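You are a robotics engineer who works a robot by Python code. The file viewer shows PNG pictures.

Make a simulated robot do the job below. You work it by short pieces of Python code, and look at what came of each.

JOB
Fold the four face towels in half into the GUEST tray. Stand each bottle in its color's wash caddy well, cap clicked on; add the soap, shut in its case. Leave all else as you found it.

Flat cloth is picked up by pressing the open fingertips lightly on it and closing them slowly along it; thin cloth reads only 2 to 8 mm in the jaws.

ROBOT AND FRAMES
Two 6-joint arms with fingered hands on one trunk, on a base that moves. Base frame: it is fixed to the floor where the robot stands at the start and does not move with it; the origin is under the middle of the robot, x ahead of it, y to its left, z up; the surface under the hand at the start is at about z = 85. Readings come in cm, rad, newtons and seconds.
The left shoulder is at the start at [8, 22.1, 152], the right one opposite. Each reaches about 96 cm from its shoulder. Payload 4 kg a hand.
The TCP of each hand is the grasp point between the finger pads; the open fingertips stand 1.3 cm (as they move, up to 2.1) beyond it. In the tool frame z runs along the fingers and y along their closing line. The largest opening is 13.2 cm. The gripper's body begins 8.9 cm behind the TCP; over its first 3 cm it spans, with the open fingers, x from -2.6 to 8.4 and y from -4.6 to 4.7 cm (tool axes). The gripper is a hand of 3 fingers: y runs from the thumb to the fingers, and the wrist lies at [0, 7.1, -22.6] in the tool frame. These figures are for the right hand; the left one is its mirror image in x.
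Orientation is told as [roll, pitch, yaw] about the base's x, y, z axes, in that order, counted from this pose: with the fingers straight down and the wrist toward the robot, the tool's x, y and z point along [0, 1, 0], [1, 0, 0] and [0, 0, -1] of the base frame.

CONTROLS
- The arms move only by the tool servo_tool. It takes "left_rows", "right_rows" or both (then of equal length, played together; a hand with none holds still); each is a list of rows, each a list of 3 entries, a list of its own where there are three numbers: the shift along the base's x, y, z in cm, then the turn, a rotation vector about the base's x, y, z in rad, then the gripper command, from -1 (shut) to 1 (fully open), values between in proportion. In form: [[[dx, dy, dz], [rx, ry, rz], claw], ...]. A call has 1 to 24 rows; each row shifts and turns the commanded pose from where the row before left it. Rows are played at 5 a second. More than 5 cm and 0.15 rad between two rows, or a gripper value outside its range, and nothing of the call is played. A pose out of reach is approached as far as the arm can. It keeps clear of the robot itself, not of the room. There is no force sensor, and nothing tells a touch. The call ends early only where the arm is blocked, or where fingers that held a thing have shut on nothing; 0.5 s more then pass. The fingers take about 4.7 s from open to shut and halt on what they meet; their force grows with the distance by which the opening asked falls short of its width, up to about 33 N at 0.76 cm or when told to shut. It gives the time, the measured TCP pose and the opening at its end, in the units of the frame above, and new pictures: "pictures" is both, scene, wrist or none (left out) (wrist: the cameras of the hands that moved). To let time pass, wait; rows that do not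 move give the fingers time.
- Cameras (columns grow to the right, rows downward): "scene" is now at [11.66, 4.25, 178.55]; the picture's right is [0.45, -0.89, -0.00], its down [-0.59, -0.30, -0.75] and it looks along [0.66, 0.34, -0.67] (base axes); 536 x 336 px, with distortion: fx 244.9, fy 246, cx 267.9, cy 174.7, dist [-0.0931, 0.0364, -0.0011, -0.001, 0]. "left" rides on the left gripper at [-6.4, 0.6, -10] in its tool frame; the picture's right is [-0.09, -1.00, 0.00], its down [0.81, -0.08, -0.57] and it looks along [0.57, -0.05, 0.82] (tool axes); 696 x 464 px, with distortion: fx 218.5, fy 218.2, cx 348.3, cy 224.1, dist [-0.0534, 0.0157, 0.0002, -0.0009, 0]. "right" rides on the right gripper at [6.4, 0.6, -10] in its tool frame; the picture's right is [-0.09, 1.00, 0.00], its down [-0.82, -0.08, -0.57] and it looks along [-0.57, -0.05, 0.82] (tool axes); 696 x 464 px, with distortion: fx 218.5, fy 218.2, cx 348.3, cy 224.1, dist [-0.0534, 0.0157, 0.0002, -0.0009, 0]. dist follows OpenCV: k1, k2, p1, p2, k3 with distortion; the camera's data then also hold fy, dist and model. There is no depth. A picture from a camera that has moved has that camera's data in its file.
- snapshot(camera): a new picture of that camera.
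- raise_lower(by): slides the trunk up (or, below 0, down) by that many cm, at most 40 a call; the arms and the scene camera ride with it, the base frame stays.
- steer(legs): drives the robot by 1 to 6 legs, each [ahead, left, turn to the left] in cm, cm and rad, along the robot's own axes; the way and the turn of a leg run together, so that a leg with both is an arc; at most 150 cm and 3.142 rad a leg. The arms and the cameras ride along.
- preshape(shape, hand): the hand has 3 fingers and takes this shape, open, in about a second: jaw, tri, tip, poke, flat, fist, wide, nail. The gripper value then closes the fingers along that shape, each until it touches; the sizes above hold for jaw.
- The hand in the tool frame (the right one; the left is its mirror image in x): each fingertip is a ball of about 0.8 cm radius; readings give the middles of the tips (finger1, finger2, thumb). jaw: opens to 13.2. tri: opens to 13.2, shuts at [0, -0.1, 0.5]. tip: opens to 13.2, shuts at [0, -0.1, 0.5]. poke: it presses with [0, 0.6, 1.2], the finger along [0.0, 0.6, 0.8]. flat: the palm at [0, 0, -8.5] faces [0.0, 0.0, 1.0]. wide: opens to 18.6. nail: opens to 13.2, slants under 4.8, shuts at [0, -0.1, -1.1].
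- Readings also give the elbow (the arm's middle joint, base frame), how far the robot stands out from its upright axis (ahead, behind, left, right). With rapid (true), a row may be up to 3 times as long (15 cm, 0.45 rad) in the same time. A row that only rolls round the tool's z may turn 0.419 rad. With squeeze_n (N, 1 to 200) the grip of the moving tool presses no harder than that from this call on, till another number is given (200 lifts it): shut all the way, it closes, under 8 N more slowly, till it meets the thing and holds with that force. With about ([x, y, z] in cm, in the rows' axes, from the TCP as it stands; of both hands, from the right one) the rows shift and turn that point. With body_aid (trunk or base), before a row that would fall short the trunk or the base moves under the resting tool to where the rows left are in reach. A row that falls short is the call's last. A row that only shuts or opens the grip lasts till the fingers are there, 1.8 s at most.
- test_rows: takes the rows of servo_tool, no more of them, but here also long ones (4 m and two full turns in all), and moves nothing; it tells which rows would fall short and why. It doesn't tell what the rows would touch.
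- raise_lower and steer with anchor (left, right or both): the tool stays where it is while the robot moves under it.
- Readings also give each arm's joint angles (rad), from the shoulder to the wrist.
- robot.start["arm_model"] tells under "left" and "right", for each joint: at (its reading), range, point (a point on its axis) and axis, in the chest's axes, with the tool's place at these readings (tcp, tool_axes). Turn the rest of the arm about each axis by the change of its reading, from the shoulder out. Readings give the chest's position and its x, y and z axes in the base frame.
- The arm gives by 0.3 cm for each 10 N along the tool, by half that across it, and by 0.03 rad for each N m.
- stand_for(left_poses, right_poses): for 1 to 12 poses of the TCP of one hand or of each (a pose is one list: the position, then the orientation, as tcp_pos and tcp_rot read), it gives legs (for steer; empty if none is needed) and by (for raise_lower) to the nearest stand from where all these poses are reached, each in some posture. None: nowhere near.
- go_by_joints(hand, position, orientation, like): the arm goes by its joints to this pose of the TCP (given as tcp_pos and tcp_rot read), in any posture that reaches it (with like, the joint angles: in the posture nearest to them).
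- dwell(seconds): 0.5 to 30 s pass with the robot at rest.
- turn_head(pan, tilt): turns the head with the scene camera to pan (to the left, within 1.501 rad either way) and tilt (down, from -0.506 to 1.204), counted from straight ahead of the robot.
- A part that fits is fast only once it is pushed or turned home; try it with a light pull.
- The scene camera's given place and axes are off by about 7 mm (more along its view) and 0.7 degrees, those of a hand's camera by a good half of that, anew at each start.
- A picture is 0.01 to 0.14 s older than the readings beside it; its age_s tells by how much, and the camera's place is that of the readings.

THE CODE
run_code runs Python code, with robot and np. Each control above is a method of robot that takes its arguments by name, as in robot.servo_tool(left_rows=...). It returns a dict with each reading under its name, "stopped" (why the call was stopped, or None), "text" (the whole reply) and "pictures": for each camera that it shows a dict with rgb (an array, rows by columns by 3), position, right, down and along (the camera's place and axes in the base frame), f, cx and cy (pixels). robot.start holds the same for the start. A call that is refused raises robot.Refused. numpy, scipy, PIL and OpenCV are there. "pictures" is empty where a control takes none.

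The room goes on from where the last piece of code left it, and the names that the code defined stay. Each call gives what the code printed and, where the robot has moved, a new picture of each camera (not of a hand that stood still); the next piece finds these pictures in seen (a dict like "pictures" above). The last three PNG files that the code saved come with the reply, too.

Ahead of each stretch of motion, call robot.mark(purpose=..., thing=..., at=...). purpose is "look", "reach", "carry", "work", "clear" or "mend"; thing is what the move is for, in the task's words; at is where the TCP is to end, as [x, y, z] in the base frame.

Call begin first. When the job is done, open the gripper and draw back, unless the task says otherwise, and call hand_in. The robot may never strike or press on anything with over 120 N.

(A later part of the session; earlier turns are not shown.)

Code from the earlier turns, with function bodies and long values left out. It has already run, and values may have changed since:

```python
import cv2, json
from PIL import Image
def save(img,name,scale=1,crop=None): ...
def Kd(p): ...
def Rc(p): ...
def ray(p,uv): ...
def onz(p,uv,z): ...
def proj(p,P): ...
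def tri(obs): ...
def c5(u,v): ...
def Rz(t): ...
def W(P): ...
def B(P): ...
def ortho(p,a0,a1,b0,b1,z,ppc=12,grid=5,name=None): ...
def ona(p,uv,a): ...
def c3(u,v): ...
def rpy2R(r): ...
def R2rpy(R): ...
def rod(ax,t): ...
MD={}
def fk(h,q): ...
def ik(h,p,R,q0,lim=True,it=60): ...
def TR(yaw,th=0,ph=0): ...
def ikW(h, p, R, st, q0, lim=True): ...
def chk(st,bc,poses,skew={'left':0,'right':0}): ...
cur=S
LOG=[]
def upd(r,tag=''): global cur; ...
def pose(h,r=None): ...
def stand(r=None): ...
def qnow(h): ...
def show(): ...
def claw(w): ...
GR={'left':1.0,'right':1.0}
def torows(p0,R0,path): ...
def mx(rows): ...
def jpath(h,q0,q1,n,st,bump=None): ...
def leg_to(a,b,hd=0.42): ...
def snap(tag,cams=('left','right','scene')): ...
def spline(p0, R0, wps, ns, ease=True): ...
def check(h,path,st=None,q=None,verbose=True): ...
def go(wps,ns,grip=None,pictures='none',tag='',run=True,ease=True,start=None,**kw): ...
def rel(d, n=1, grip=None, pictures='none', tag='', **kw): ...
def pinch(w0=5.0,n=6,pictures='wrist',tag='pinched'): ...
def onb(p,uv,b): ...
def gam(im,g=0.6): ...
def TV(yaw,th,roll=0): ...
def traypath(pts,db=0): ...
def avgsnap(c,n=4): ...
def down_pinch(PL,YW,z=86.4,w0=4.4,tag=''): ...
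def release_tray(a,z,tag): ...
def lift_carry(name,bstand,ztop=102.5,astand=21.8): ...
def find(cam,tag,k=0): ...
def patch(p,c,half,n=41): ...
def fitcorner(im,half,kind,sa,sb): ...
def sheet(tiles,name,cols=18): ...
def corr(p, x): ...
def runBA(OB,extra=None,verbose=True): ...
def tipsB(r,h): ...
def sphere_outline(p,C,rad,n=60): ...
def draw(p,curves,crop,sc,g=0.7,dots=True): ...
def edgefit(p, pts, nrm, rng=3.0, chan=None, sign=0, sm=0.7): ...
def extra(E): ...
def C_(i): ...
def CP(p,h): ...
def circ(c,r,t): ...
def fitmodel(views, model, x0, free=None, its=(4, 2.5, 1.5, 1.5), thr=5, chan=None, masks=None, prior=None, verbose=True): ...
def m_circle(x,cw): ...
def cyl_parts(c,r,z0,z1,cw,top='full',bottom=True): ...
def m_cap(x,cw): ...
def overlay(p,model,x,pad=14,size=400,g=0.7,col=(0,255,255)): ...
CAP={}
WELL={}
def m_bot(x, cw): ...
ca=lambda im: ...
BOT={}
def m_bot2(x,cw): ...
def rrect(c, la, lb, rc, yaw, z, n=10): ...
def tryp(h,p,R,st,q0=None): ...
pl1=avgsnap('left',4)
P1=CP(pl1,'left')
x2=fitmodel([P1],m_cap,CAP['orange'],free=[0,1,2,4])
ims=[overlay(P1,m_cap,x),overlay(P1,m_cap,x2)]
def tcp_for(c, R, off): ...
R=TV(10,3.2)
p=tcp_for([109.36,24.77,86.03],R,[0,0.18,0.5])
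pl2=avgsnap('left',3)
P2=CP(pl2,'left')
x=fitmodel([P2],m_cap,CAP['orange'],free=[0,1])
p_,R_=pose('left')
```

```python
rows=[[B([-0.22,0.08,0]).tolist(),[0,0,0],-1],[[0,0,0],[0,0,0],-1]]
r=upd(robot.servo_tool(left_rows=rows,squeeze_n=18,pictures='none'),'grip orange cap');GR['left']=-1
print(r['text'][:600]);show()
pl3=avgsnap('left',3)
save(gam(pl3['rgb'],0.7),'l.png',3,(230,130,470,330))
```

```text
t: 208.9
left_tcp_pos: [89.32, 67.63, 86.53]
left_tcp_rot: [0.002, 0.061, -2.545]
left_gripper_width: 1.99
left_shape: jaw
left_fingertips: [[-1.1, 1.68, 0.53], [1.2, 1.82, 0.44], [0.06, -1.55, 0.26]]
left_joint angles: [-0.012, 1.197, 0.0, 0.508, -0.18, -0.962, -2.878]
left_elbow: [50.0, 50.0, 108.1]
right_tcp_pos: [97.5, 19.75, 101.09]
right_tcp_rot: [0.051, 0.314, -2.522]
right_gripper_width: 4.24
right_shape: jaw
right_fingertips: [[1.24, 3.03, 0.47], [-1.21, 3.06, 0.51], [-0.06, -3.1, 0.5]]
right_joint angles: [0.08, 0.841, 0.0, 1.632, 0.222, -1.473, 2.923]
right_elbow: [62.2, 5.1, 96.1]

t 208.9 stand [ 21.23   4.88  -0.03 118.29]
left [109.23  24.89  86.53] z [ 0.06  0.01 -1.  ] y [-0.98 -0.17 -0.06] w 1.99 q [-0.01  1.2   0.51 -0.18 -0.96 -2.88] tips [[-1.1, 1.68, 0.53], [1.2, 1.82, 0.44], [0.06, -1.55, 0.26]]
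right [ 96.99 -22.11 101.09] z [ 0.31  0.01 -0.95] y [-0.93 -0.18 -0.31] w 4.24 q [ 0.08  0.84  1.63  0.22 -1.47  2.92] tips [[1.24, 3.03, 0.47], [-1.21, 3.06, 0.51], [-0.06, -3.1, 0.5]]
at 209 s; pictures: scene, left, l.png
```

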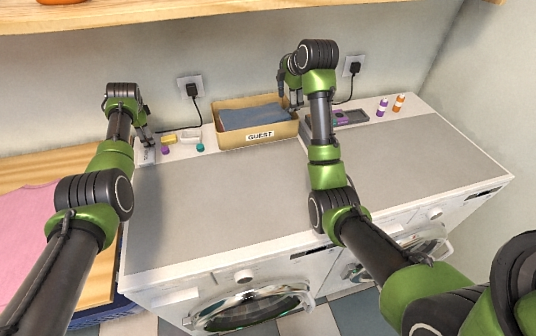

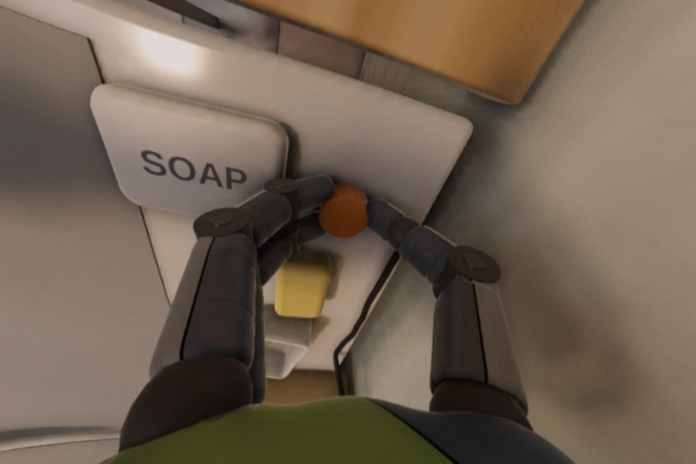

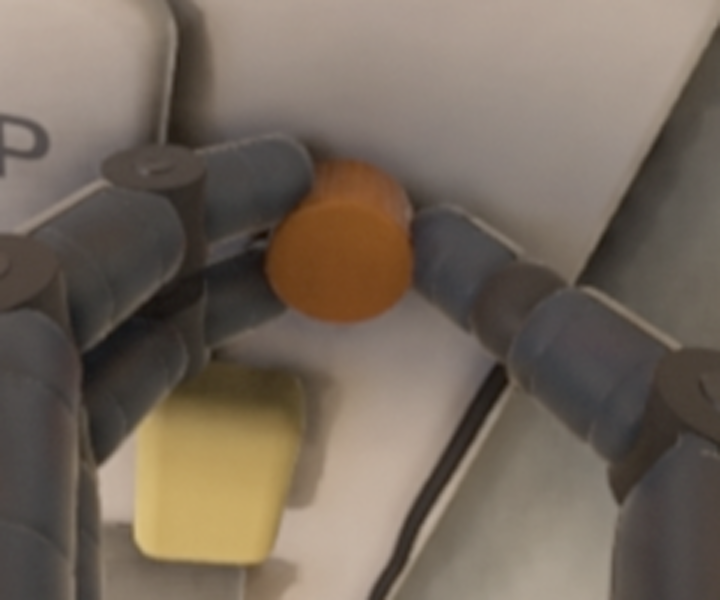

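```python
def chk(h,p,R,st,q0):
    q,e,pts=ikW(h,np.array(p,float)+[0,0,0.55],R,st,q0);m=MD[h]['rng'];mar=np.minimum(q-m[:,0],m[:,1]-q)
    w=pts[4]; sh=np.hypot(max(92-w[0],0),max(127.5-w[2],0))
    mz=min(np.hypot(max(56-x[0],0),x[2]-85) for x in [pts[2]+(w-pts[2])*s for s in np.linspace(0,1,8)])
    return 'e%.2f elbow %.2f j7m %.2f j6m %.2f sh %.1f fc %.1f'%(e,q[2],mar[5],mar[4],sh,mz)
for st in [(22.3,-35,-0.025,118.3),(23.0,-35,-0.025,118.3),(22.3,-33,-0.025,118.3)]:
    print(st)
    for n,h,p,R in [('purple bot','right',(101.1,-64.9,90.8),TV(5,0)),('purple well','right',(102,-46.3,91.3),TV(20,0)),('orange bot','right',(102,-73.6,90.8),TV(0,0)),('orange well','right',(102,-36.3,91.3),TV(28,0)),('orange well up','right',(102,-36.3,95),TV(28,0)),
        ('teal bot','right',(108.6,-41.5,90.8),TV(22,3)),('teal bot0','right',(108.6,-41.5,90.8),TV(22,0)),('teal well','right',(102,-41.3,91.3),TV(23,0)),
        ('o press','left',(102,-36.3,94),TV(-3,0)),('o over','left',(102,-36.3,97),TV(-3,0)),('t cap','left',(100.3,7.2,86.5),TV(28,0)),('p cap','left',(102.5,19.4,86.5),TV(35,0)),('p cap2','left',(102.5,19.4,86.5),TV(35,2)),('p press','left',(102,-46.3,94),TV(-10,0))]:
        print('  ',n,chk(h,p,R,st,qnow(h)))
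```

```text
(22.3, -35, -0.025, 118.3)
   purple bot e0.00 elbow 1.13 j7m 0.05 j6m 0.60 sh 13.6 fc 15.2
   purple well e0.01 elbow 1.04 j7m 0.06 j6m 0.63 sh 13.1 fc 16.7
   orange bot e0.00 elbow 0.96 j7m 0.09 j6m 0.68 sh 13.6 fc 17.8
   orange well e0.00 elbow 0.88 j7m 0.08 j6m 0.72 sh 13.1 fc 19.5
   orange well up e0.00 elbow 0.89 j7m 0.07 j6m 0.66 sh 9.4 fc 21.2
   teal bot e0.05 elbow 0.21 j7m 0.13 j6m 1.13 sh 14.0 fc 28.5
   teal bot0 e1.57 elbow 0.08 j7m 0.13 j6m 1.14 sh 13.5 fc 29.0
   teal well e0.00 elbow 0.98 j7m 0.05 j6m 0.67 sh 13.1 fc 17.8
   o press e0.00 elbow 0.91 j7m 0.13 j6m 0.65 sh 10.4 fc 20.4
   o over e0.00 elbow 0.91 j7m 0.12 j6m 0.61 sh 7.4 fc 22.0
   t cap e0.00 elbow 1.06 j7m 0.07 j6m 0.70 sh 17.9 fc 14.0
   p cap e0.01 elbow 0.35 j7m 0.11 j6m 1.06 sh 17.9 fc 24.6
   p cap2 e0.01 elbow 0.53 j7m 0.10 j6m 1.00 sh 18.2 fc 23.0
   p press e0.01 elbow 0.47 j7m 0.17 j6m 0.88 sh 10.4 fc 28.0
(23.0, -35, -0.025, 118.3)
   purple bot e0.00 elbow 1.17 j7m 0.05 j6m 0.58 sh 13.6 fc 14.5
   purple well e0.00 elbow 1.09 j7m 0.05 j6m 0.61 sh 13.1 fc 16.0
   orange bot e0.01 elbow 1.01 j7m 0.09 j6m 0.65 sh 13.6 fc 17.0
   orange well e0.00 elbow 0.94 j7m 0.07 j6m 0.69 sh 13.1 fc 18.6
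   orange well up e0.00 elbow 0.94 j7m 0.06 j6m 0.63 sh 9.4 fc 20.3
   teal bot e0.01 elbow 0.47 j7m 0.10 j6m 0.99 sh 14.0 fc 26.1
   teal bot0 e0.55 elbow 0.28 j7m 0.11 j6m 1.04 sh 13.6 fc 28.9
   teal well e0.00 elbow 1.03 j7m 0.04 j6m 0.64 sh 13.1 fc 17.0
   o press e0.00 elbow 0.96 j7m 0.13 j6m 0.63 sh 10.4 fc 19.6
   o over e0.00 elbow 0.96 j7m 0.12 j6m 0.58 sh 7.4 fc 21.2
   t cap e0.00 elbow 1.11 j7m 0.07 j6m 0.68 sh 17.9 fc 13.3
   p cap e0.01 elbow 0.51 j7m 0.09 j6m 0.98 sh 17.9 fc 23.4
   p cap2 e0.00 elbow 0.62 j7m 0.09 j6m 0.96 sh 18.2 fc 21.3
   p press e0.00 elbow 0.58 j7m 0.17 j6m 0.82 sh 10.4 fc 26.1
(22.3, -33, -0.025, 118.3)
   purple bot e0.00 elbow 1.11 j7m 0.08 j6m 0.60 sh 13.6 fc 15.4
   purple well e0.00 elbow 1.06 j7m 0.09 j6m 0.62 sh 13.1 fc 16.5
   orange bot e0.00 elbow 0.92 j7m 0.12 j6m 0.69 sh 13.6 fc 18.5
   orange well e0.00 elbow 0.92 j7m 0.10 j6m 0.69 sh 13.1 fc 18.8
   orange well up e0.00 elbow 0.93 j7m 0.09 j6m 0.63 sh 9.4 fc 20.6
   teal bot e0.00 elbow 0.38 j7m 0.15 j6m 1.03 sh 14.0 fc 27.8
   teal bot0 e0.93 elbow 0.03 j7m 0.17 j6m 1.18 sh 12.4 fc 30.1
   teal well e0.00 elbow 1.01 j7m 0.07 j6m 0.65 sh 13.1 fc 17.4
   o press e0.01 elbow 0.85 j7m 0.16 j6m 0.68 sh 10.4 fc 21.5
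   o over e0.01 elbow 0.85 j7m 0.15 j6m 0.64 sh 7.4 fc 23.0
   t cap e0.00 elbow 1.09 j7m 0.10 j6m 0.68 sh 17.9 fc 13.5
   p cap e0.00 elbow 0.53 j7m 0.12 j6m 0.96 sh 17.9 fc 23.1
   p cap2 e0.00 elbow 0.64 j7m 0.12 j6m 0.94 sh 18.2 fc 21.0
   p press e0.27 elbow 0.28 j7m 0.23 j6m 0.97 sh 10.4 fc 31.5
at 209 s; pictures: none, as the robot has not moved
```

```python
robot.mark(purpose='carry',thing='orange cap',at=B([94,22,96.8]).tolist())
r=go({'left':[((108.6,24.8,89.5),TV(10,3.2)),((102,23.5,94.8),TV(9,3)),((94,22,96.8),TV(8,3))]},[3,4,4],pictures='both',tag='cap lifted')
show()
pl4=avgsnap('left',4)
save(gam(pl4['rgb'],0.7),'l.png',1.5)
```

```text
left ik err 0.01 margins [1.78 0.96 0.46 2.68 0.32 0.03] shelf-wrist 9.2 forearm-counter 11.4 max dq 0.16
t 212.3 stand [ 21.23   4.88  -0.03 118.29]
left [94.04 21.99 96.84] z [ 0.04  0.   -1.  ] y [-0.99 -0.14 -0.04] w 2.02 q [-0.07  0.84  1.57 -0.16 -1.69 -2.98] tips [[-1.19, 1.61, 0.46], [1.2, 1.82, 0.44], [-0.02, -1.77, 0.34]]
right [ 97.   -22.12 101.08] z [ 0.31  0.01 -0.95] y [-0.93 -0.18 -0.31] w 4.24 q [ 0.08  0.84  1.63  0.22 -1.47  2.92] tips [[1.24, 3.03, 0.47], [-1.21, 3.06, 0.51], [-0.06, -3.1, 0.5]]
at 212 s; pictures: scene, left, l.png
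```

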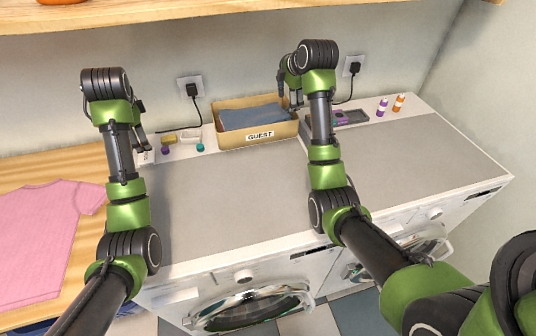

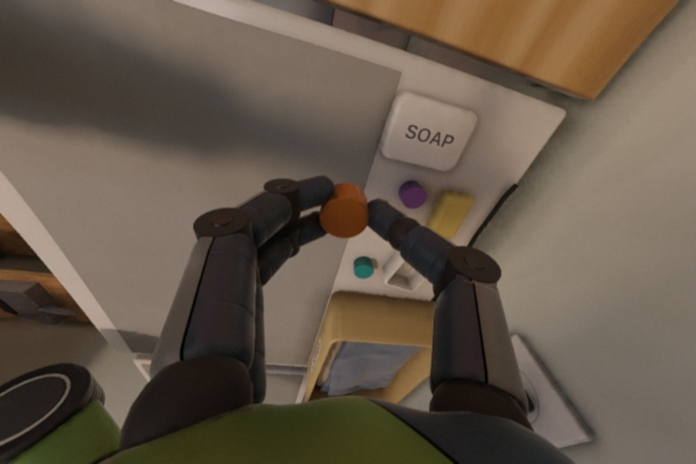

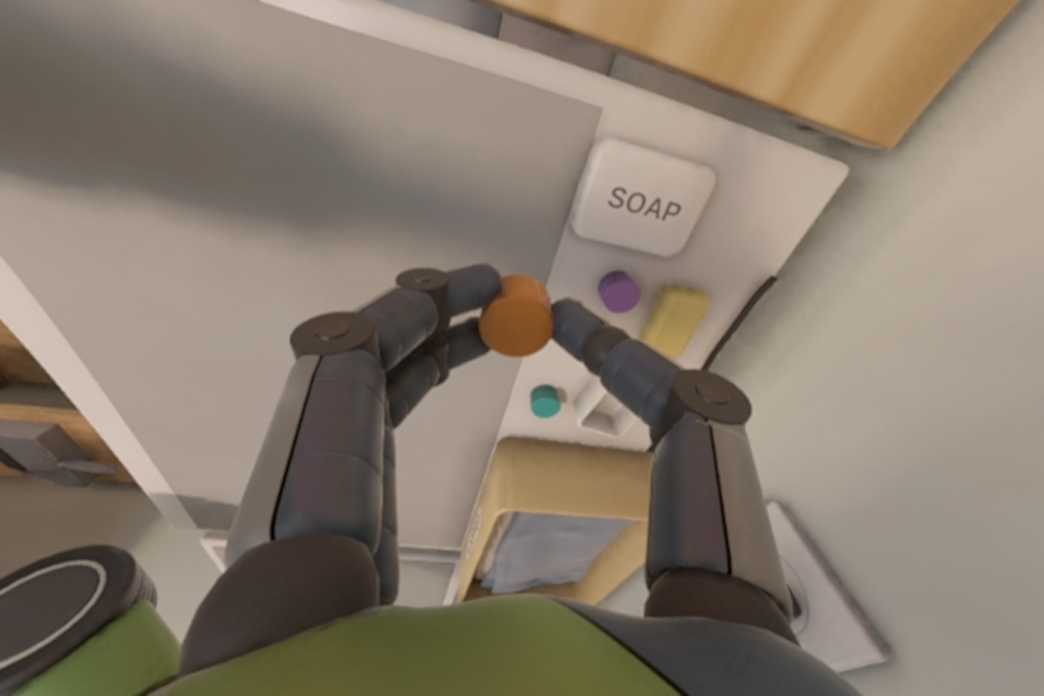

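```python
robot.mark(purpose='reach',thing='purple bottle',at=B([101.1,-64.9,90.8]).tolist())
r=upd(robot.steer(legs=[leg_to(22.3,-35,cur['robot x, y, heading'][2])]),'drive B')
show()
S=snap('at B',('right','left'))
save(r['pictures']['scene']['rgb'],'s.png',2)
save(gam(S['right']['rgb'],0.7),'r.png',1.5)
```

```text
t 215.0 stand [ 21.87 -34.96  -0.03 118.29]
left [ 94.98 -17.57  96.79] z [ 0.04  0.01 -1.  ] y [-0.99 -0.14 -0.04] w 2.02 q [-0.07  0.84  1.57 -0.17 -1.68 -2.98] tips [[-1.19, 1.61, 0.46], [1.2, 1.82, 0.44], [-0.02, -1.77, 0.34]]
right [ 97.98 -61.69 101.13] z [ 0.31  0.01 -0.95] y [-0.93 -0.19 -0.31] w 4.24 q [ 0.08  0.84  1.63  0.22 -1.47  2.92] tips [[1.24, 3.03, 0.47], [-1.21, 3.06, 0.51], [-0.06, -3.1, 0.5]]
at 215 s; pictures: scene, right, left, s.png, r.png
```

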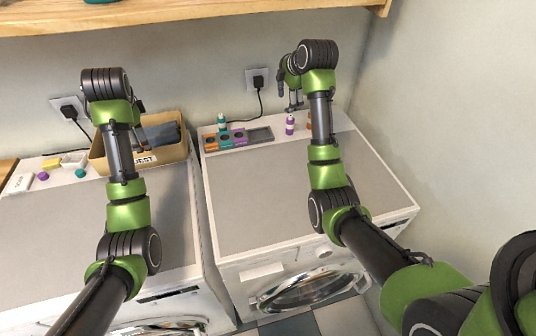

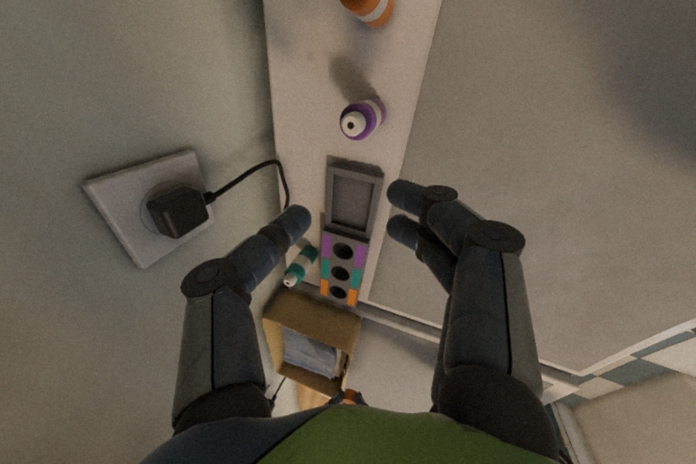

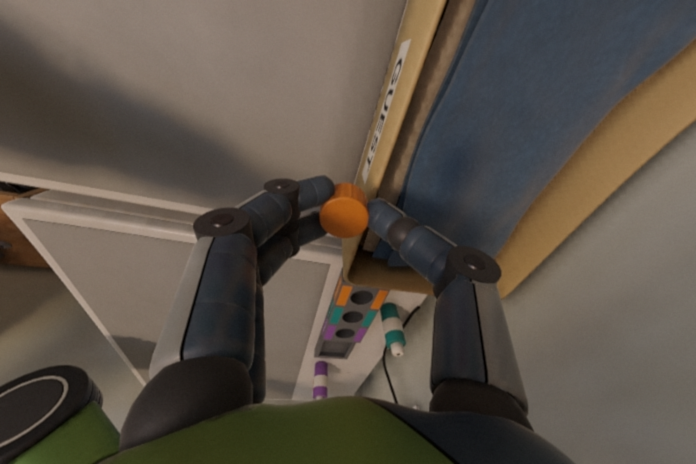

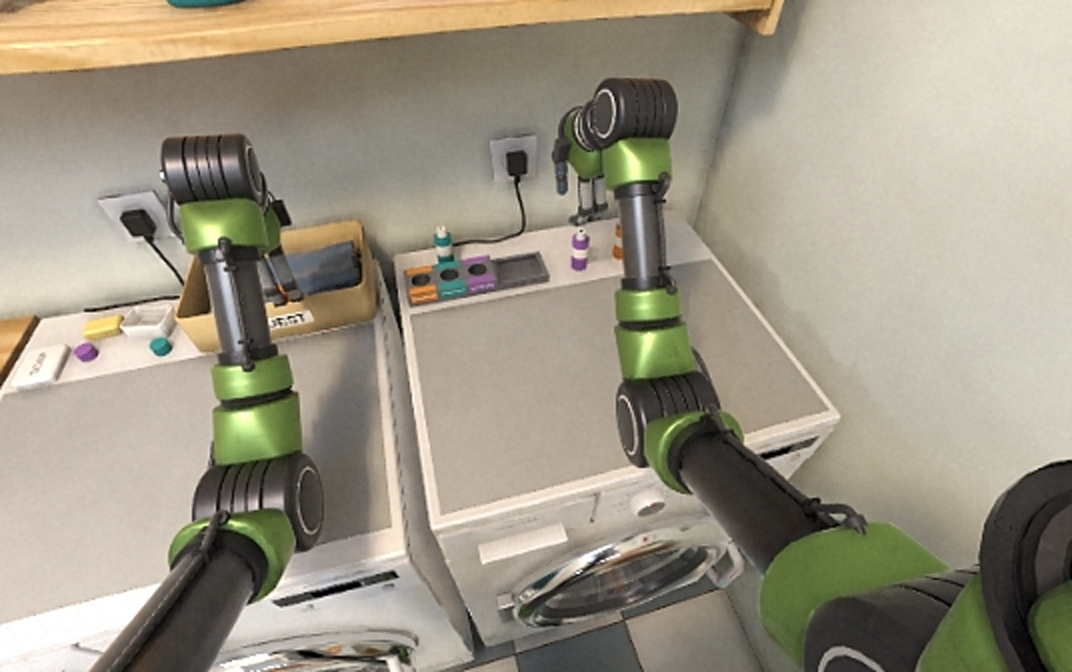

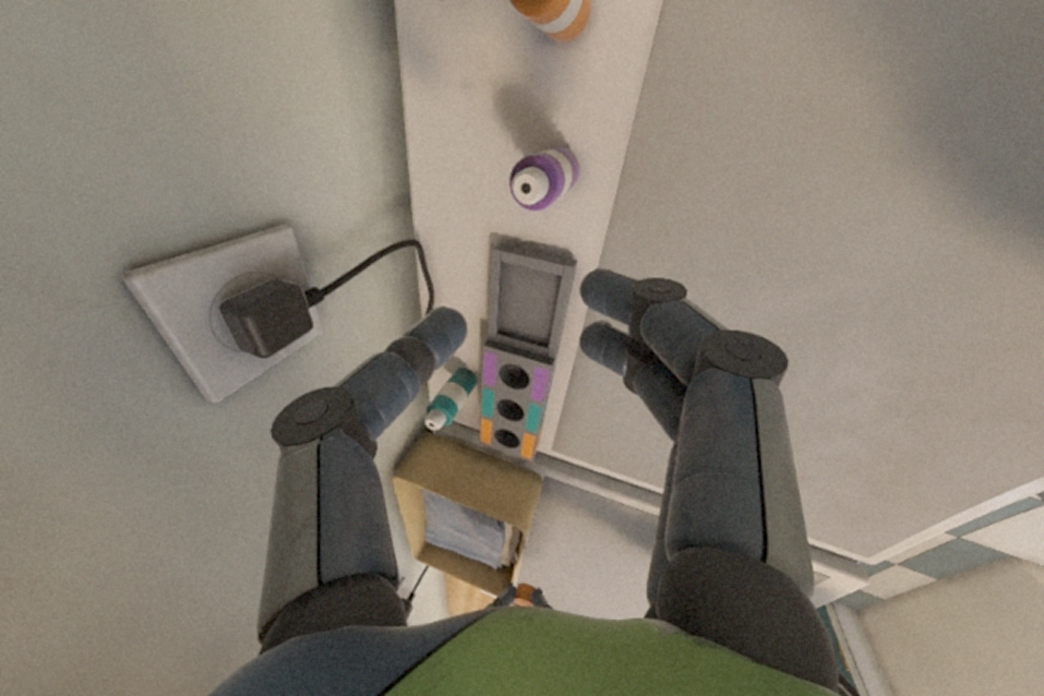

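```python
st=stand()
for n,h,p,R in [('teal bot3','right',(108.6,-41.5,90.8),TV(22,3)),('teal bot4','right',(108.6,-41.5,90.8),TV(22,4)),('teal bot5','right',(108.6,-41.5,90.8),TV(22,5)),('teal bot5 up','right',(108.0,-41.5,95),TV(22,5)),
        ('p cap','left',(102.5,19.4,86.5),TV(35,0)),('p cap2','left',(102.5,19.4,86.5),TV(35,2)),('p press','left',(102,-46.3,94),TV(-10,0)),('p press','left',(102,-46.3,94),TV(-14,0)),('p press','left',(102,-46.3,92.5),TV(-14,0))]:
    print('  ',n,chk(h,p,R,st,qnow(h)))
pr1=avgsnap('right',6); PR1=CP(pr1,'right')
xb=fitmodel([PR1],m_bot,BOT['purple'],free=[0,1])
def m_top(x,cw): return [circ(x[:3],x[3],np.linspace(0,2*np.pi,32,endpoint=False))]
ims=[overlay(PR1,m_bot,xb)]
for k in ('purple','teal','orange'):
    xw=fitmodel([PR1],m_circle,WELL[k],free=[0,1]); ims.append(overlay(PR1,m_circle,xw))
Image.fromarray(np.hstack(ims)).save('o.png')
save(gam(pr1['rgb'],0.7),'r.png',5,(280,70,430,320))
```

```text
teal bot3 e0.66 elbow 0.03 j7m 0.16 j6m 1.24 sh 13.0 fc 29.5
   teal bot4 e0.27 elbow 0.28 j7m 0.13 j6m 1.11 sh 14.2 fc 28.3
   teal bot5 e0.01 elbow 0.30 j7m 0.13 j6m 1.12 sh 14.3 fc 28.2
   teal bot5 up e0.00 elbow 0.52 j7m 0.09 j6m 0.95 sh 10.1 fc 27.4
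   p cap e0.05 elbow 0.21 j7m 0.13 j6m 1.13 sh 17.9 fc 24.6
   p cap2 e0.00 elbow 0.48 j7m 0.11 j6m 1.03 sh 18.2 fc 23.9
   p press e0.01 elbow 0.42 j7m 0.18 j6m 0.90 sh 10.4 fc 28.9
   p press e0.01 elbow 0.45 j7m 0.09 j6m 0.90 sh 10.4 fc 28.4
   p press e0.01 elbow 0.44 j7m 0.10 j6m 0.93 sh 11.9 fc 27.8
[100.816, -64.948, 1.462, 91.353, 0.881, 92.853] n [59] med 0.30
[101.818, -46.242, 87.7, 1.615] n [48] med 0.10
[101.861, -41.227, 87.7, 1.609] n [48] med 0.11
[101.871, -36.269, 87.744, 1.628] n [48] med 0.20
at 215 s; pictures: o.png, r.png
```

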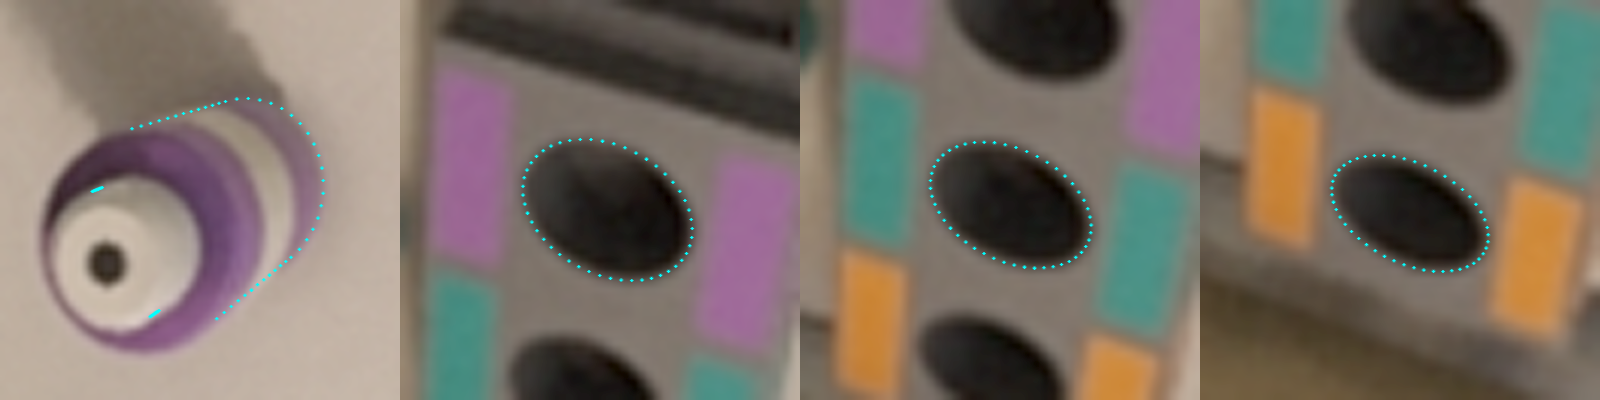

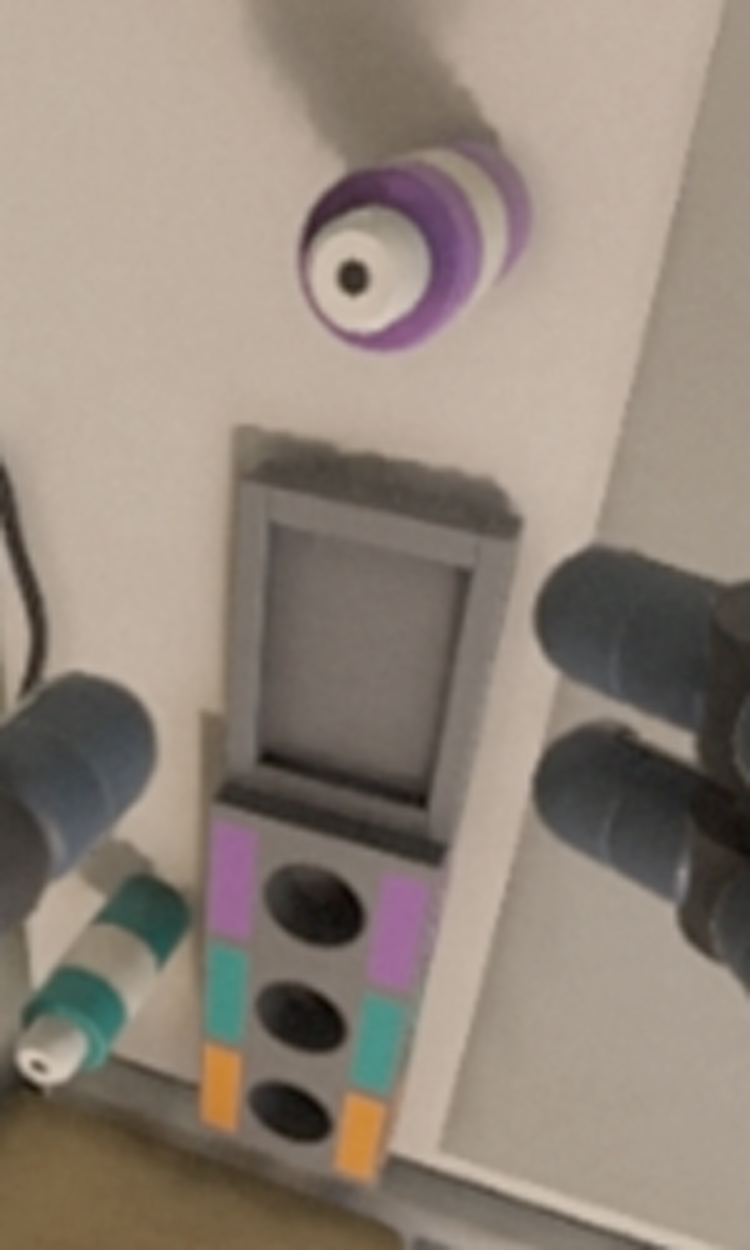

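```python
BOT['purple'][:2]=[100.84,-64.92]
r=upd(robot.steer(legs=[leg_to(23.1,-34.96,cur['robot x, y, heading'][2])]),'drive B2')
print(stand())
R=TV(7,0); pb=tcp_for([100.84,-64.92,90.3],R,[0,0.18,0.5]); print(pb)
r=go({'right':[(pb+[-0.5,0.4,6.2],TV(8,5)),(pb+[0,0,3.6],R)]},[4,3],grip={'right':claw(4.2)},pictures='wrist',tag='over purple')
show()
pr2=avgsnap('right',5); PR2=CP(pr2,'right')
xb=fitmodel([PR2],m_bot,BOT['purple'],free=[0,1])
save(gam(pr2['rgb'],0.7),'r.png',1.5)
Image.fromarray(overlay(PR2,m_bot,xb,size=600)).save('o.png')
```

```text
(np.float64(23.346693501172027), np.float64(-34.90595368361008), -0.02799999999999997, 118.29)
[101.02 -64.9   90.8 ]
right ik err 0.01 margins [1.75 1.18 0.98 2.64 0.49 0.07] shelf-wrist 7.7 forearm-counter 11.8 max dq 0.10
t 219.4 stand [ 23.35 -34.91  -0.03 118.29]
left [ 96.21 -17.72  96.82] z [ 0.04  0.01 -1.  ] y [-0.99 -0.14 -0.04] w 1.95 q [-0.07  0.84  1.57 -0.16 -1.68 -2.98] tips [[-1.15, 1.5, 0.43], [1.22, 1.64, 0.42], [0.05, -1.8, 0.41]]
right [100.99 -65.    94.36] z [-0.  0. -1.] y [-0.99 -0.12  0.  ] w 4.07 q [ 0.1   0.98  1.2   0.17 -1.5   2.93] tips [[1.29, 2.9, 0.47], [-1.21, 2.88, 0.42], [0.0, -3.01, 0.42]]
numpy/_core/fromnumeric.py:3860: RuntimeWarning: Mean of empty slice.
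  return _methods._mean(a, axis=axis, dtype=dtype,
numpy/_core/_methods.py:144: RuntimeWarning: invalid value encountered in scalar divide
  ret = ret.dtype.type(ret / rcount)
[100.84, -64.92, 1.462, 91.353, 0.881, 92.853] n [0] med nan
at 219 s; pictures: scene, right, left, r.png, o.png
```

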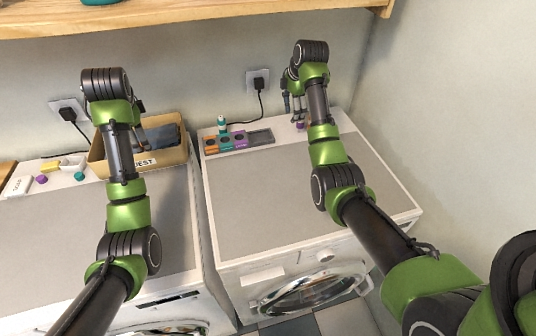

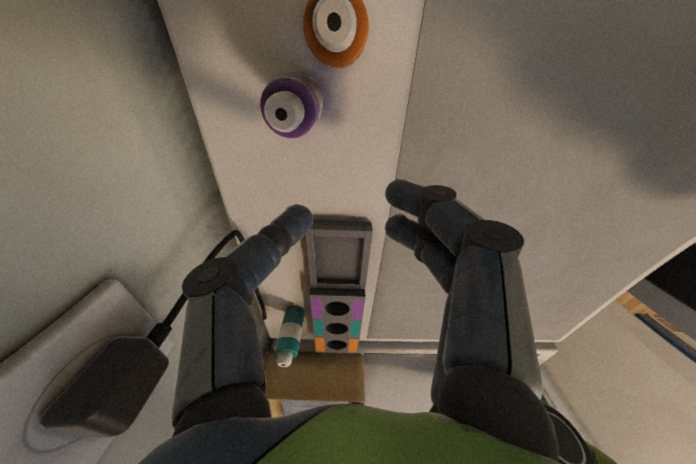

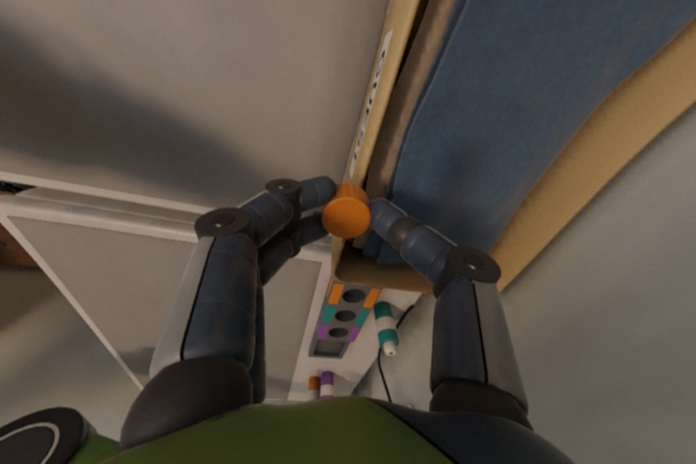

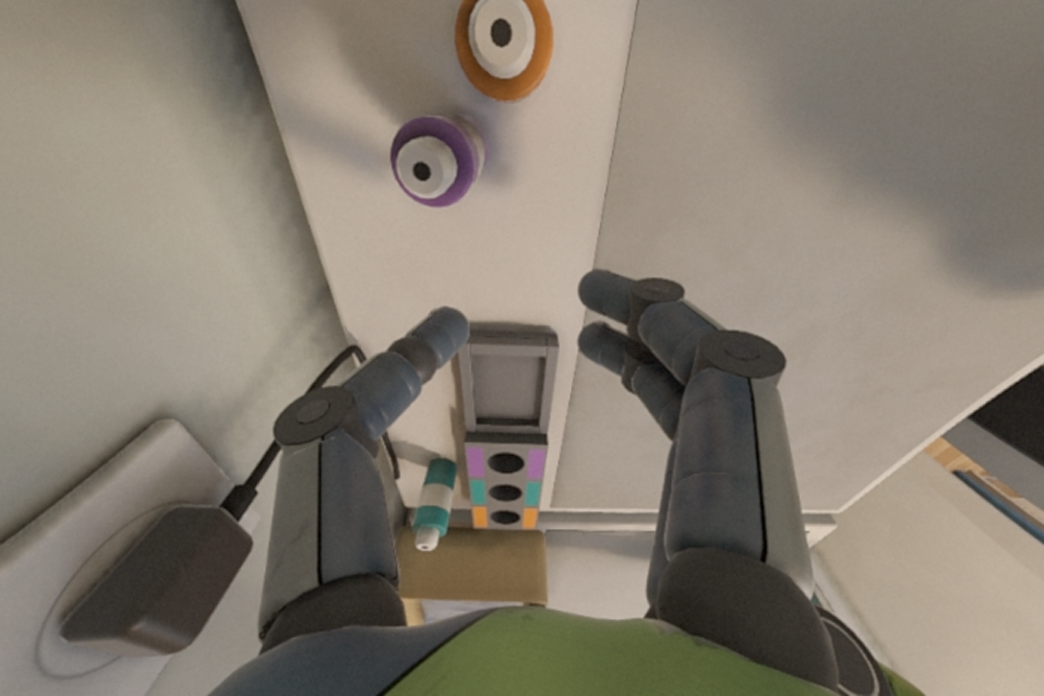

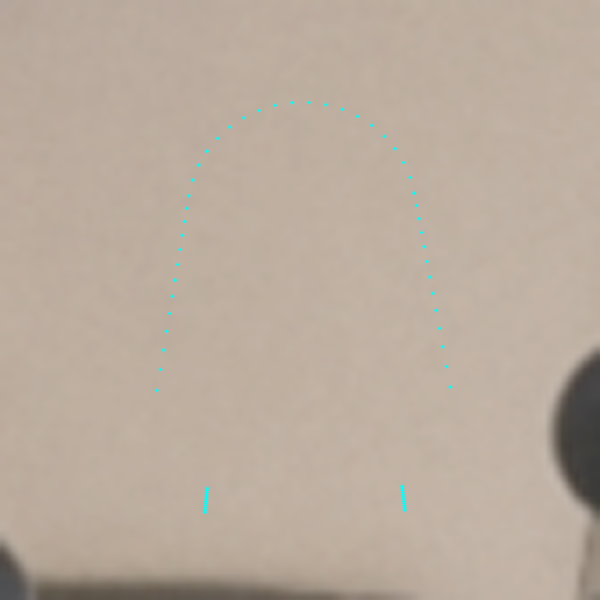

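```python
sc=[l for l in LOG if l['cam']=='scene'][-3:]
sn=avgsnap('scene',4)
ims=[cv2.resize(l['p']['rgb'][90:160,200:340],None,fx=4,fy=4,interpolation=cv2.INTER_CUBIC) for l in sc]+[cv2.resize(sn['rgb'][90:160,200:340],None,fx=4,fy=4,interpolation=cv2.INTER_CUBIC)]
print([l['tag'] for l in sc])
Image.fromarray(np.vstack([np.hstack(ims[:2]),np.hstack(ims[2:])])).save('cmp.png')
pr2=avgsnap('right',5); PR2=CP(pr2,'right')
print(W(onz(PR2,(281.3,114.3),92.85)) if True else '', W(onz(PR2,(334.3,21.7),92.85)))
save(gam(pr2['rgb'],0.7),'r.png',6,(240,0,400,160))
```

```text
['cap lifted', 'drive B', 'drive B2']
[[104.39 -70.11  92.85]] [[101.8  -73.62  92.85]]
at 219 s; pictures: cmp.png, r.png
```

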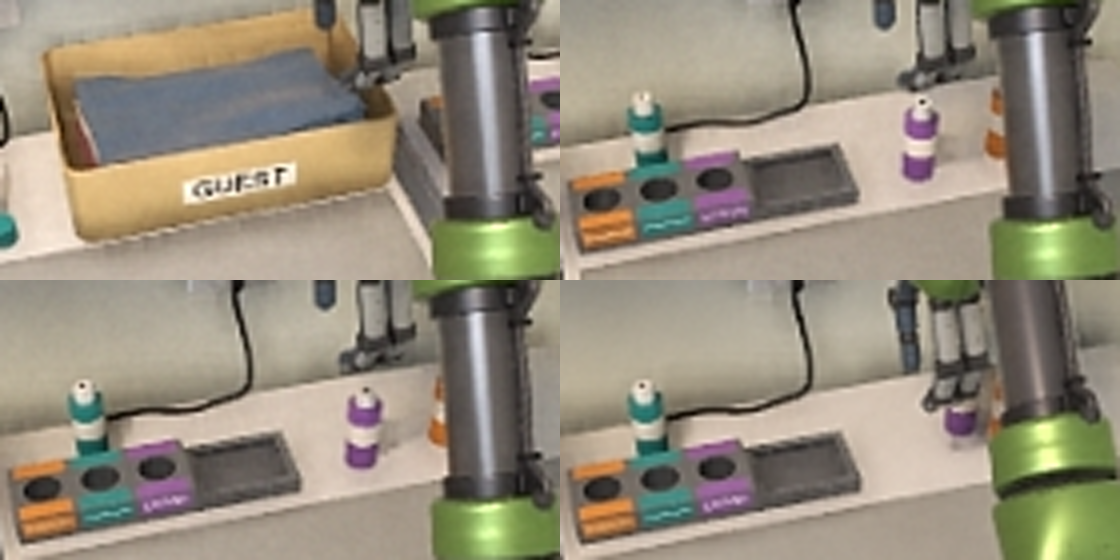

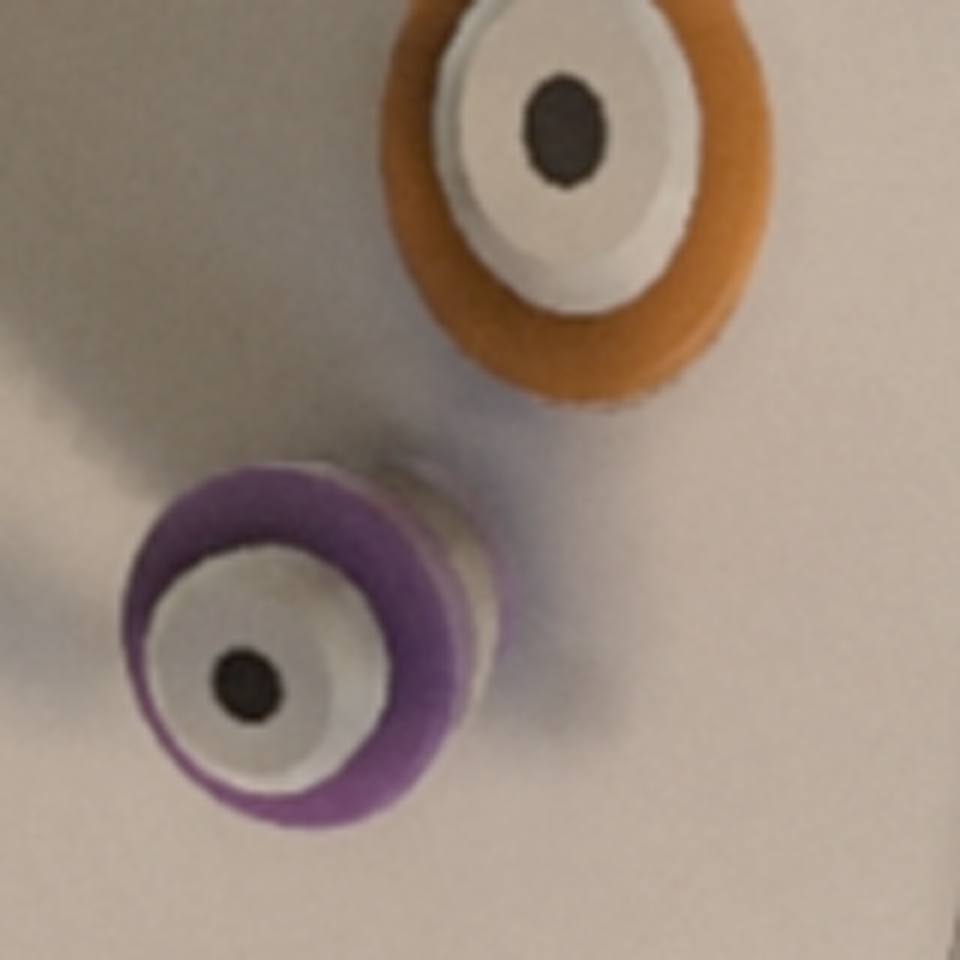

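```python
BOT['purple'][:2]=[104.39,-70.11]; BOT['orange'][:2]=[101.82,-73.61]
R=TV(0,0); pb=tcp_for([101.82,-73.61,90.3],R,[0,0.18,0.5]); print(pb)
robot.mark(purpose='reach',thing='orange bottle',at=B(pb).tolist())
r=go({'right':[((101.2,-68.6,95.7),TV(4,0)),(pb+[0,0,3.9],R)]},[2,4],pictures='wrist',tag='over orange')
show()
pr3=avgsnap('right',5); PR3=CP(pr3,'right')
save(gam(pr3['rgb'],0.7),'r.png',3,(230,120,470,340))
def spot(P,guess,z,rad=9):
    # dark hole in a nozzle: centroid
    u=proj(P,B(np.array([[guess[0],guess[1],z]])))[0];x0,y0=int(u[0])-rad,int(u[1])-rad
    g=P['rgb'][y0:y0+2*rad+1,x0:x0+2*rad+1].astype(float).mean(2)
    lo=np.percentile(g,2);hi=np.percentile(g,70);m=(g<(lo+hi)/2).astype(np.uint8)
    n,lab=cv2.connectedComponents(m);iy,ix=np.unravel_index(np.argmin(cv2.GaussianBlur(g,(0,0),1.2)+0.5*np.hypot(*np.meshgrid(np.arange(2*rad+1)-rad,np.arange(2*rad+1)-rad))),g.shape)
    mm=cv2.dilate((lab==lab[iy,ix]).astype(np.uint8),np.ones((3,3)))>0;w=np.clip(hi-g,0,None)*mm
    yy,xx=np.mgrid[:2*rad+1,:2*rad+1];return np.array([x0+(w*xx).sum()/w.sum(),y0+(w*yy).sum()/w.sum()])
for k in ('orange','purple'):
    u=spot(PR3,BOT[k],92.85); print(k,u,W(onz(PR3,u,92.85)))
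    u2=spot(PR2,BOT[k],92.85); print('  tri',W(np.array(tri([(PR2,u2),(PR3,u)])[0])) )
```

```text
[102.   -73.61  90.8 ]
right ik err 0.00 margins [1.64 1.1  1.01 2.69 0.5  0.07] shelf-wrist 8.7 forearm-counter 16.5 max dq 0.04
t 221.1 stand [ 23.35 -34.91  -0.03 118.29]
left [ 96.2  -17.74  96.83] z [ 0.04  0.01 -1.  ] y [-0.99 -0.14 -0.04] w 1.95 q [-0.07  0.84  1.57 -0.16 -1.68 -2.98] tips [[-1.15, 1.5, 0.43], [1.22, 1.64, 0.42], [0.05, -1.8, 0.41]]
right [102.03 -73.61  94.7 ] z [ 0.  0. -1.] y [-1.  0. -0.] w 4.07 q [ 0.22  1.06  1.06  0.16 -1.42  2.93] tips [[1.29, 2.9, 0.47], [-1.21, 2.88, 0.42], [0.0, -3.01, 0.42]]
orange [351.44 203.35] [[101.83 -73.62  92.85]]
  tri [101.83 -73.63  92.86]
purple [320.43 247.61] [[104.41 -70.12  92.85]]
  tri [104.41 -70.14  92.87]
at 221 s; pictures: scene, right, r.png
```

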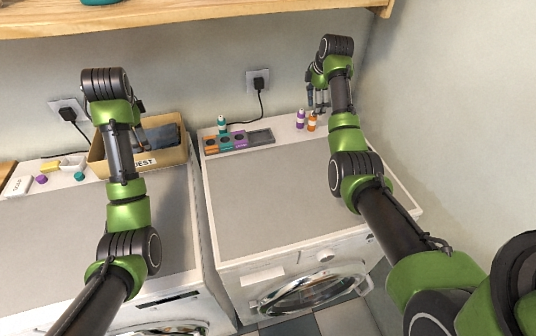

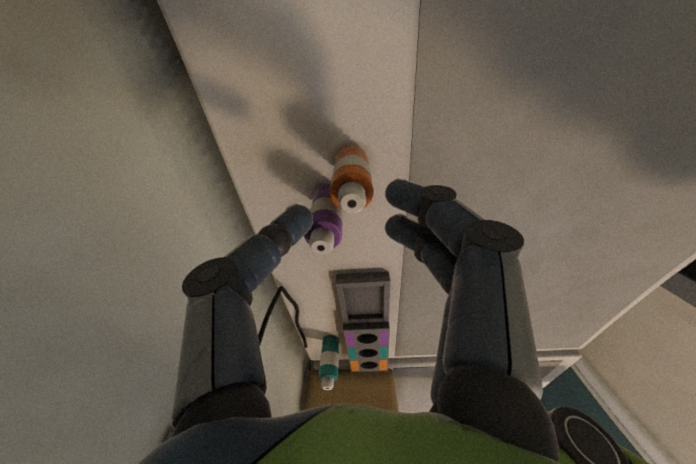

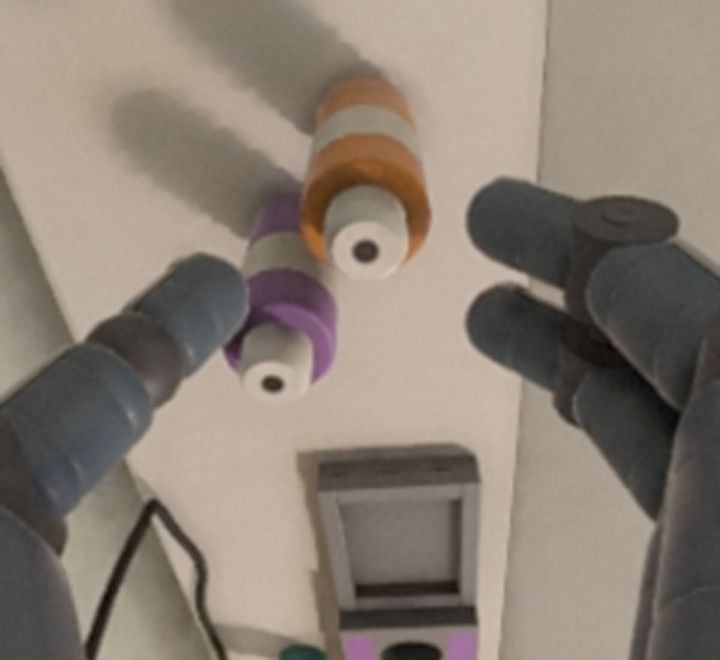

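```python
R=TV(0,0); pb=tcp_for([101.83,-73.62,90.3],R,[0,0.16,0.5])
r=go({'right':[(pb,R)]},[4],grip={'right':[claw(4.2)]*2+[claw(3.6)]*2},tag='at orange')
pr4=avgsnap('right',3); PR4=CP(pr4,'right')
u=spot(PR4,BOT['orange'],92.85,rad=11); c=W(onz(PR4,u,92.85))[0]; p_,R_=pose('right'); off=R_.T@(c-p_); print(c,off)
if abs(off[0])<0.25 and abs(off[1]-0.16)<0.25:
    r=upd(robot.servo_tool(right_rows=[[[0,0,0],[0,0,0],-1]],squeeze_n=6,pictures='none'),'grip orange');GR['right']=-1
show()
pr5=avgsnap('right',4); PR5=CP(pr5,'right')
save(gam(np.hstack([pr4['rgb'][130:330,250:450],pr5['rgb'][130:330,250:450]]),0.7),'r.png',3)
```

```text
right ik err 0.01 margins [1.64 1.11 1.   2.7  0.59 0.08] shelf-wrist 10.3 forearm-counter 16.7 max dq 0.02
[101.85 -73.62  92.85] [ 0.02  0.18 -2.01]
t 223.6 stand [ 23.35 -34.91  -0.03 118.29]
left [ 96.21 -17.74  96.82] z [ 0.04  0.01 -1.  ] y [-0.99 -0.14 -0.04] w 1.95 q [-0.07  0.84  1.57 -0.16 -1.68 -2.98] tips [[-1.15, 1.5, 0.43], [1.22, 1.64, 0.42], [0.05, -1.8, 0.41]]
right [102.03 -73.64  90.81] z [-0.   -0.01 -1.  ] y [-1.  0.  0.] w 2.39 q [ 0.22  1.    1.04  0.15 -1.36  2.92] tips [[1.23, 1.96, 0.5], [-1.17, 2.08, 0.54], [0.01, -1.83, 0.37]]
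at 224 s; pictures: scene, right, r.png
```

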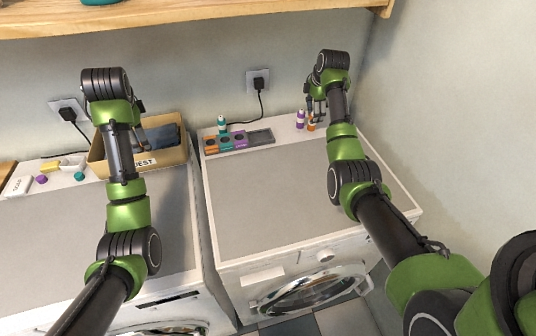

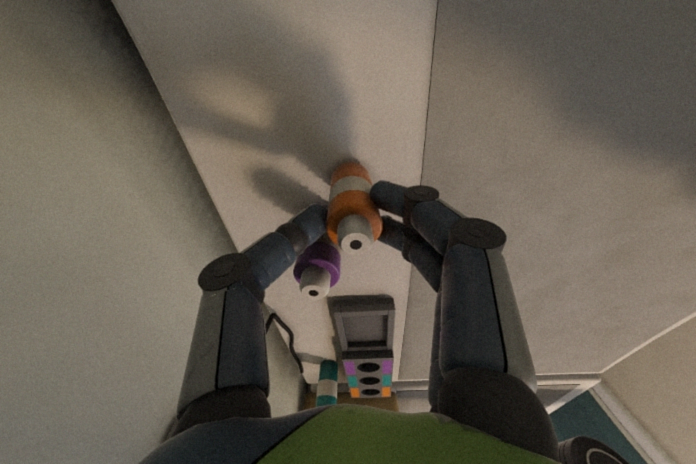

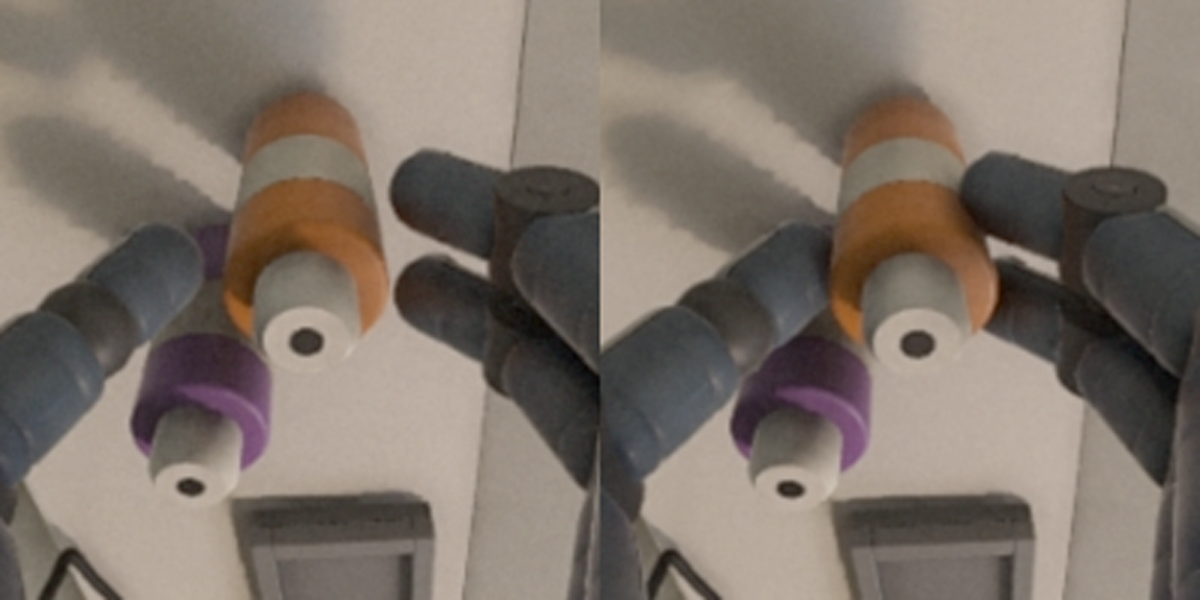

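```python
R=TV(28,0); pw=tcp_for([101.87,-36.28,94.0],R,[0,0.2,0.5])
robot.mark(purpose='carry',thing='orange bottle',at=B(pw-[0,0,3.2]).tolist())
r=go({'right':[((100.6,-73.5,93.4),TV(0,0)),((99.2,-68,95.0),TV(5,0)),((100.0,-52,95.3),TV(17,0)),(pw,R)]},[3,3,5,6],pictures='wrist',tag='orange over well')
show()
pr6=avgsnap('right',6); PR6=CP(pr6,'right')
pl6=avgsnap('left',4); PL6=CP(pl6,'left')
save(gam(pr6['rgb'],0.7),'r.png',4,(250,100,450,330))
save(gam(pl6['rgb'],0.7),'l.png',5,(280,240,440,400))
```

```text
right ik err 0.00 margins [1.58 1.06 0.93 2.69 0.43 0.05] shelf-wrist 9.1 forearm-counter 14.7 max dq 0.07
t 227.7 stand [ 23.35 -34.91  -0.03 118.29]
left [ 96.21 -17.64  96.8 ] z [ 0.04  0.01 -1.  ] y [-0.99 -0.14 -0.04] w 1.95 q [-0.07  0.84  1.57 -0.16 -1.68 -2.98] tips [[-1.14, 1.61, 0.32], [1.19, 1.61, 0.58], [0.05, -1.8, 0.41]]
right [102.03 -36.01  94.55] z [ 0.  0. -1.] y [-0.88 -0.47 -0.  ] w 2.37 q [-0.3   1.1   0.96  0.15 -1.37  2.94] tips [[1.23, 1.96, 0.5], [-1.2, 2.03, 0.43], [0.01, -1.83, 0.37]]
at 228 s; pictures: scene, right, r.png, l.png
```

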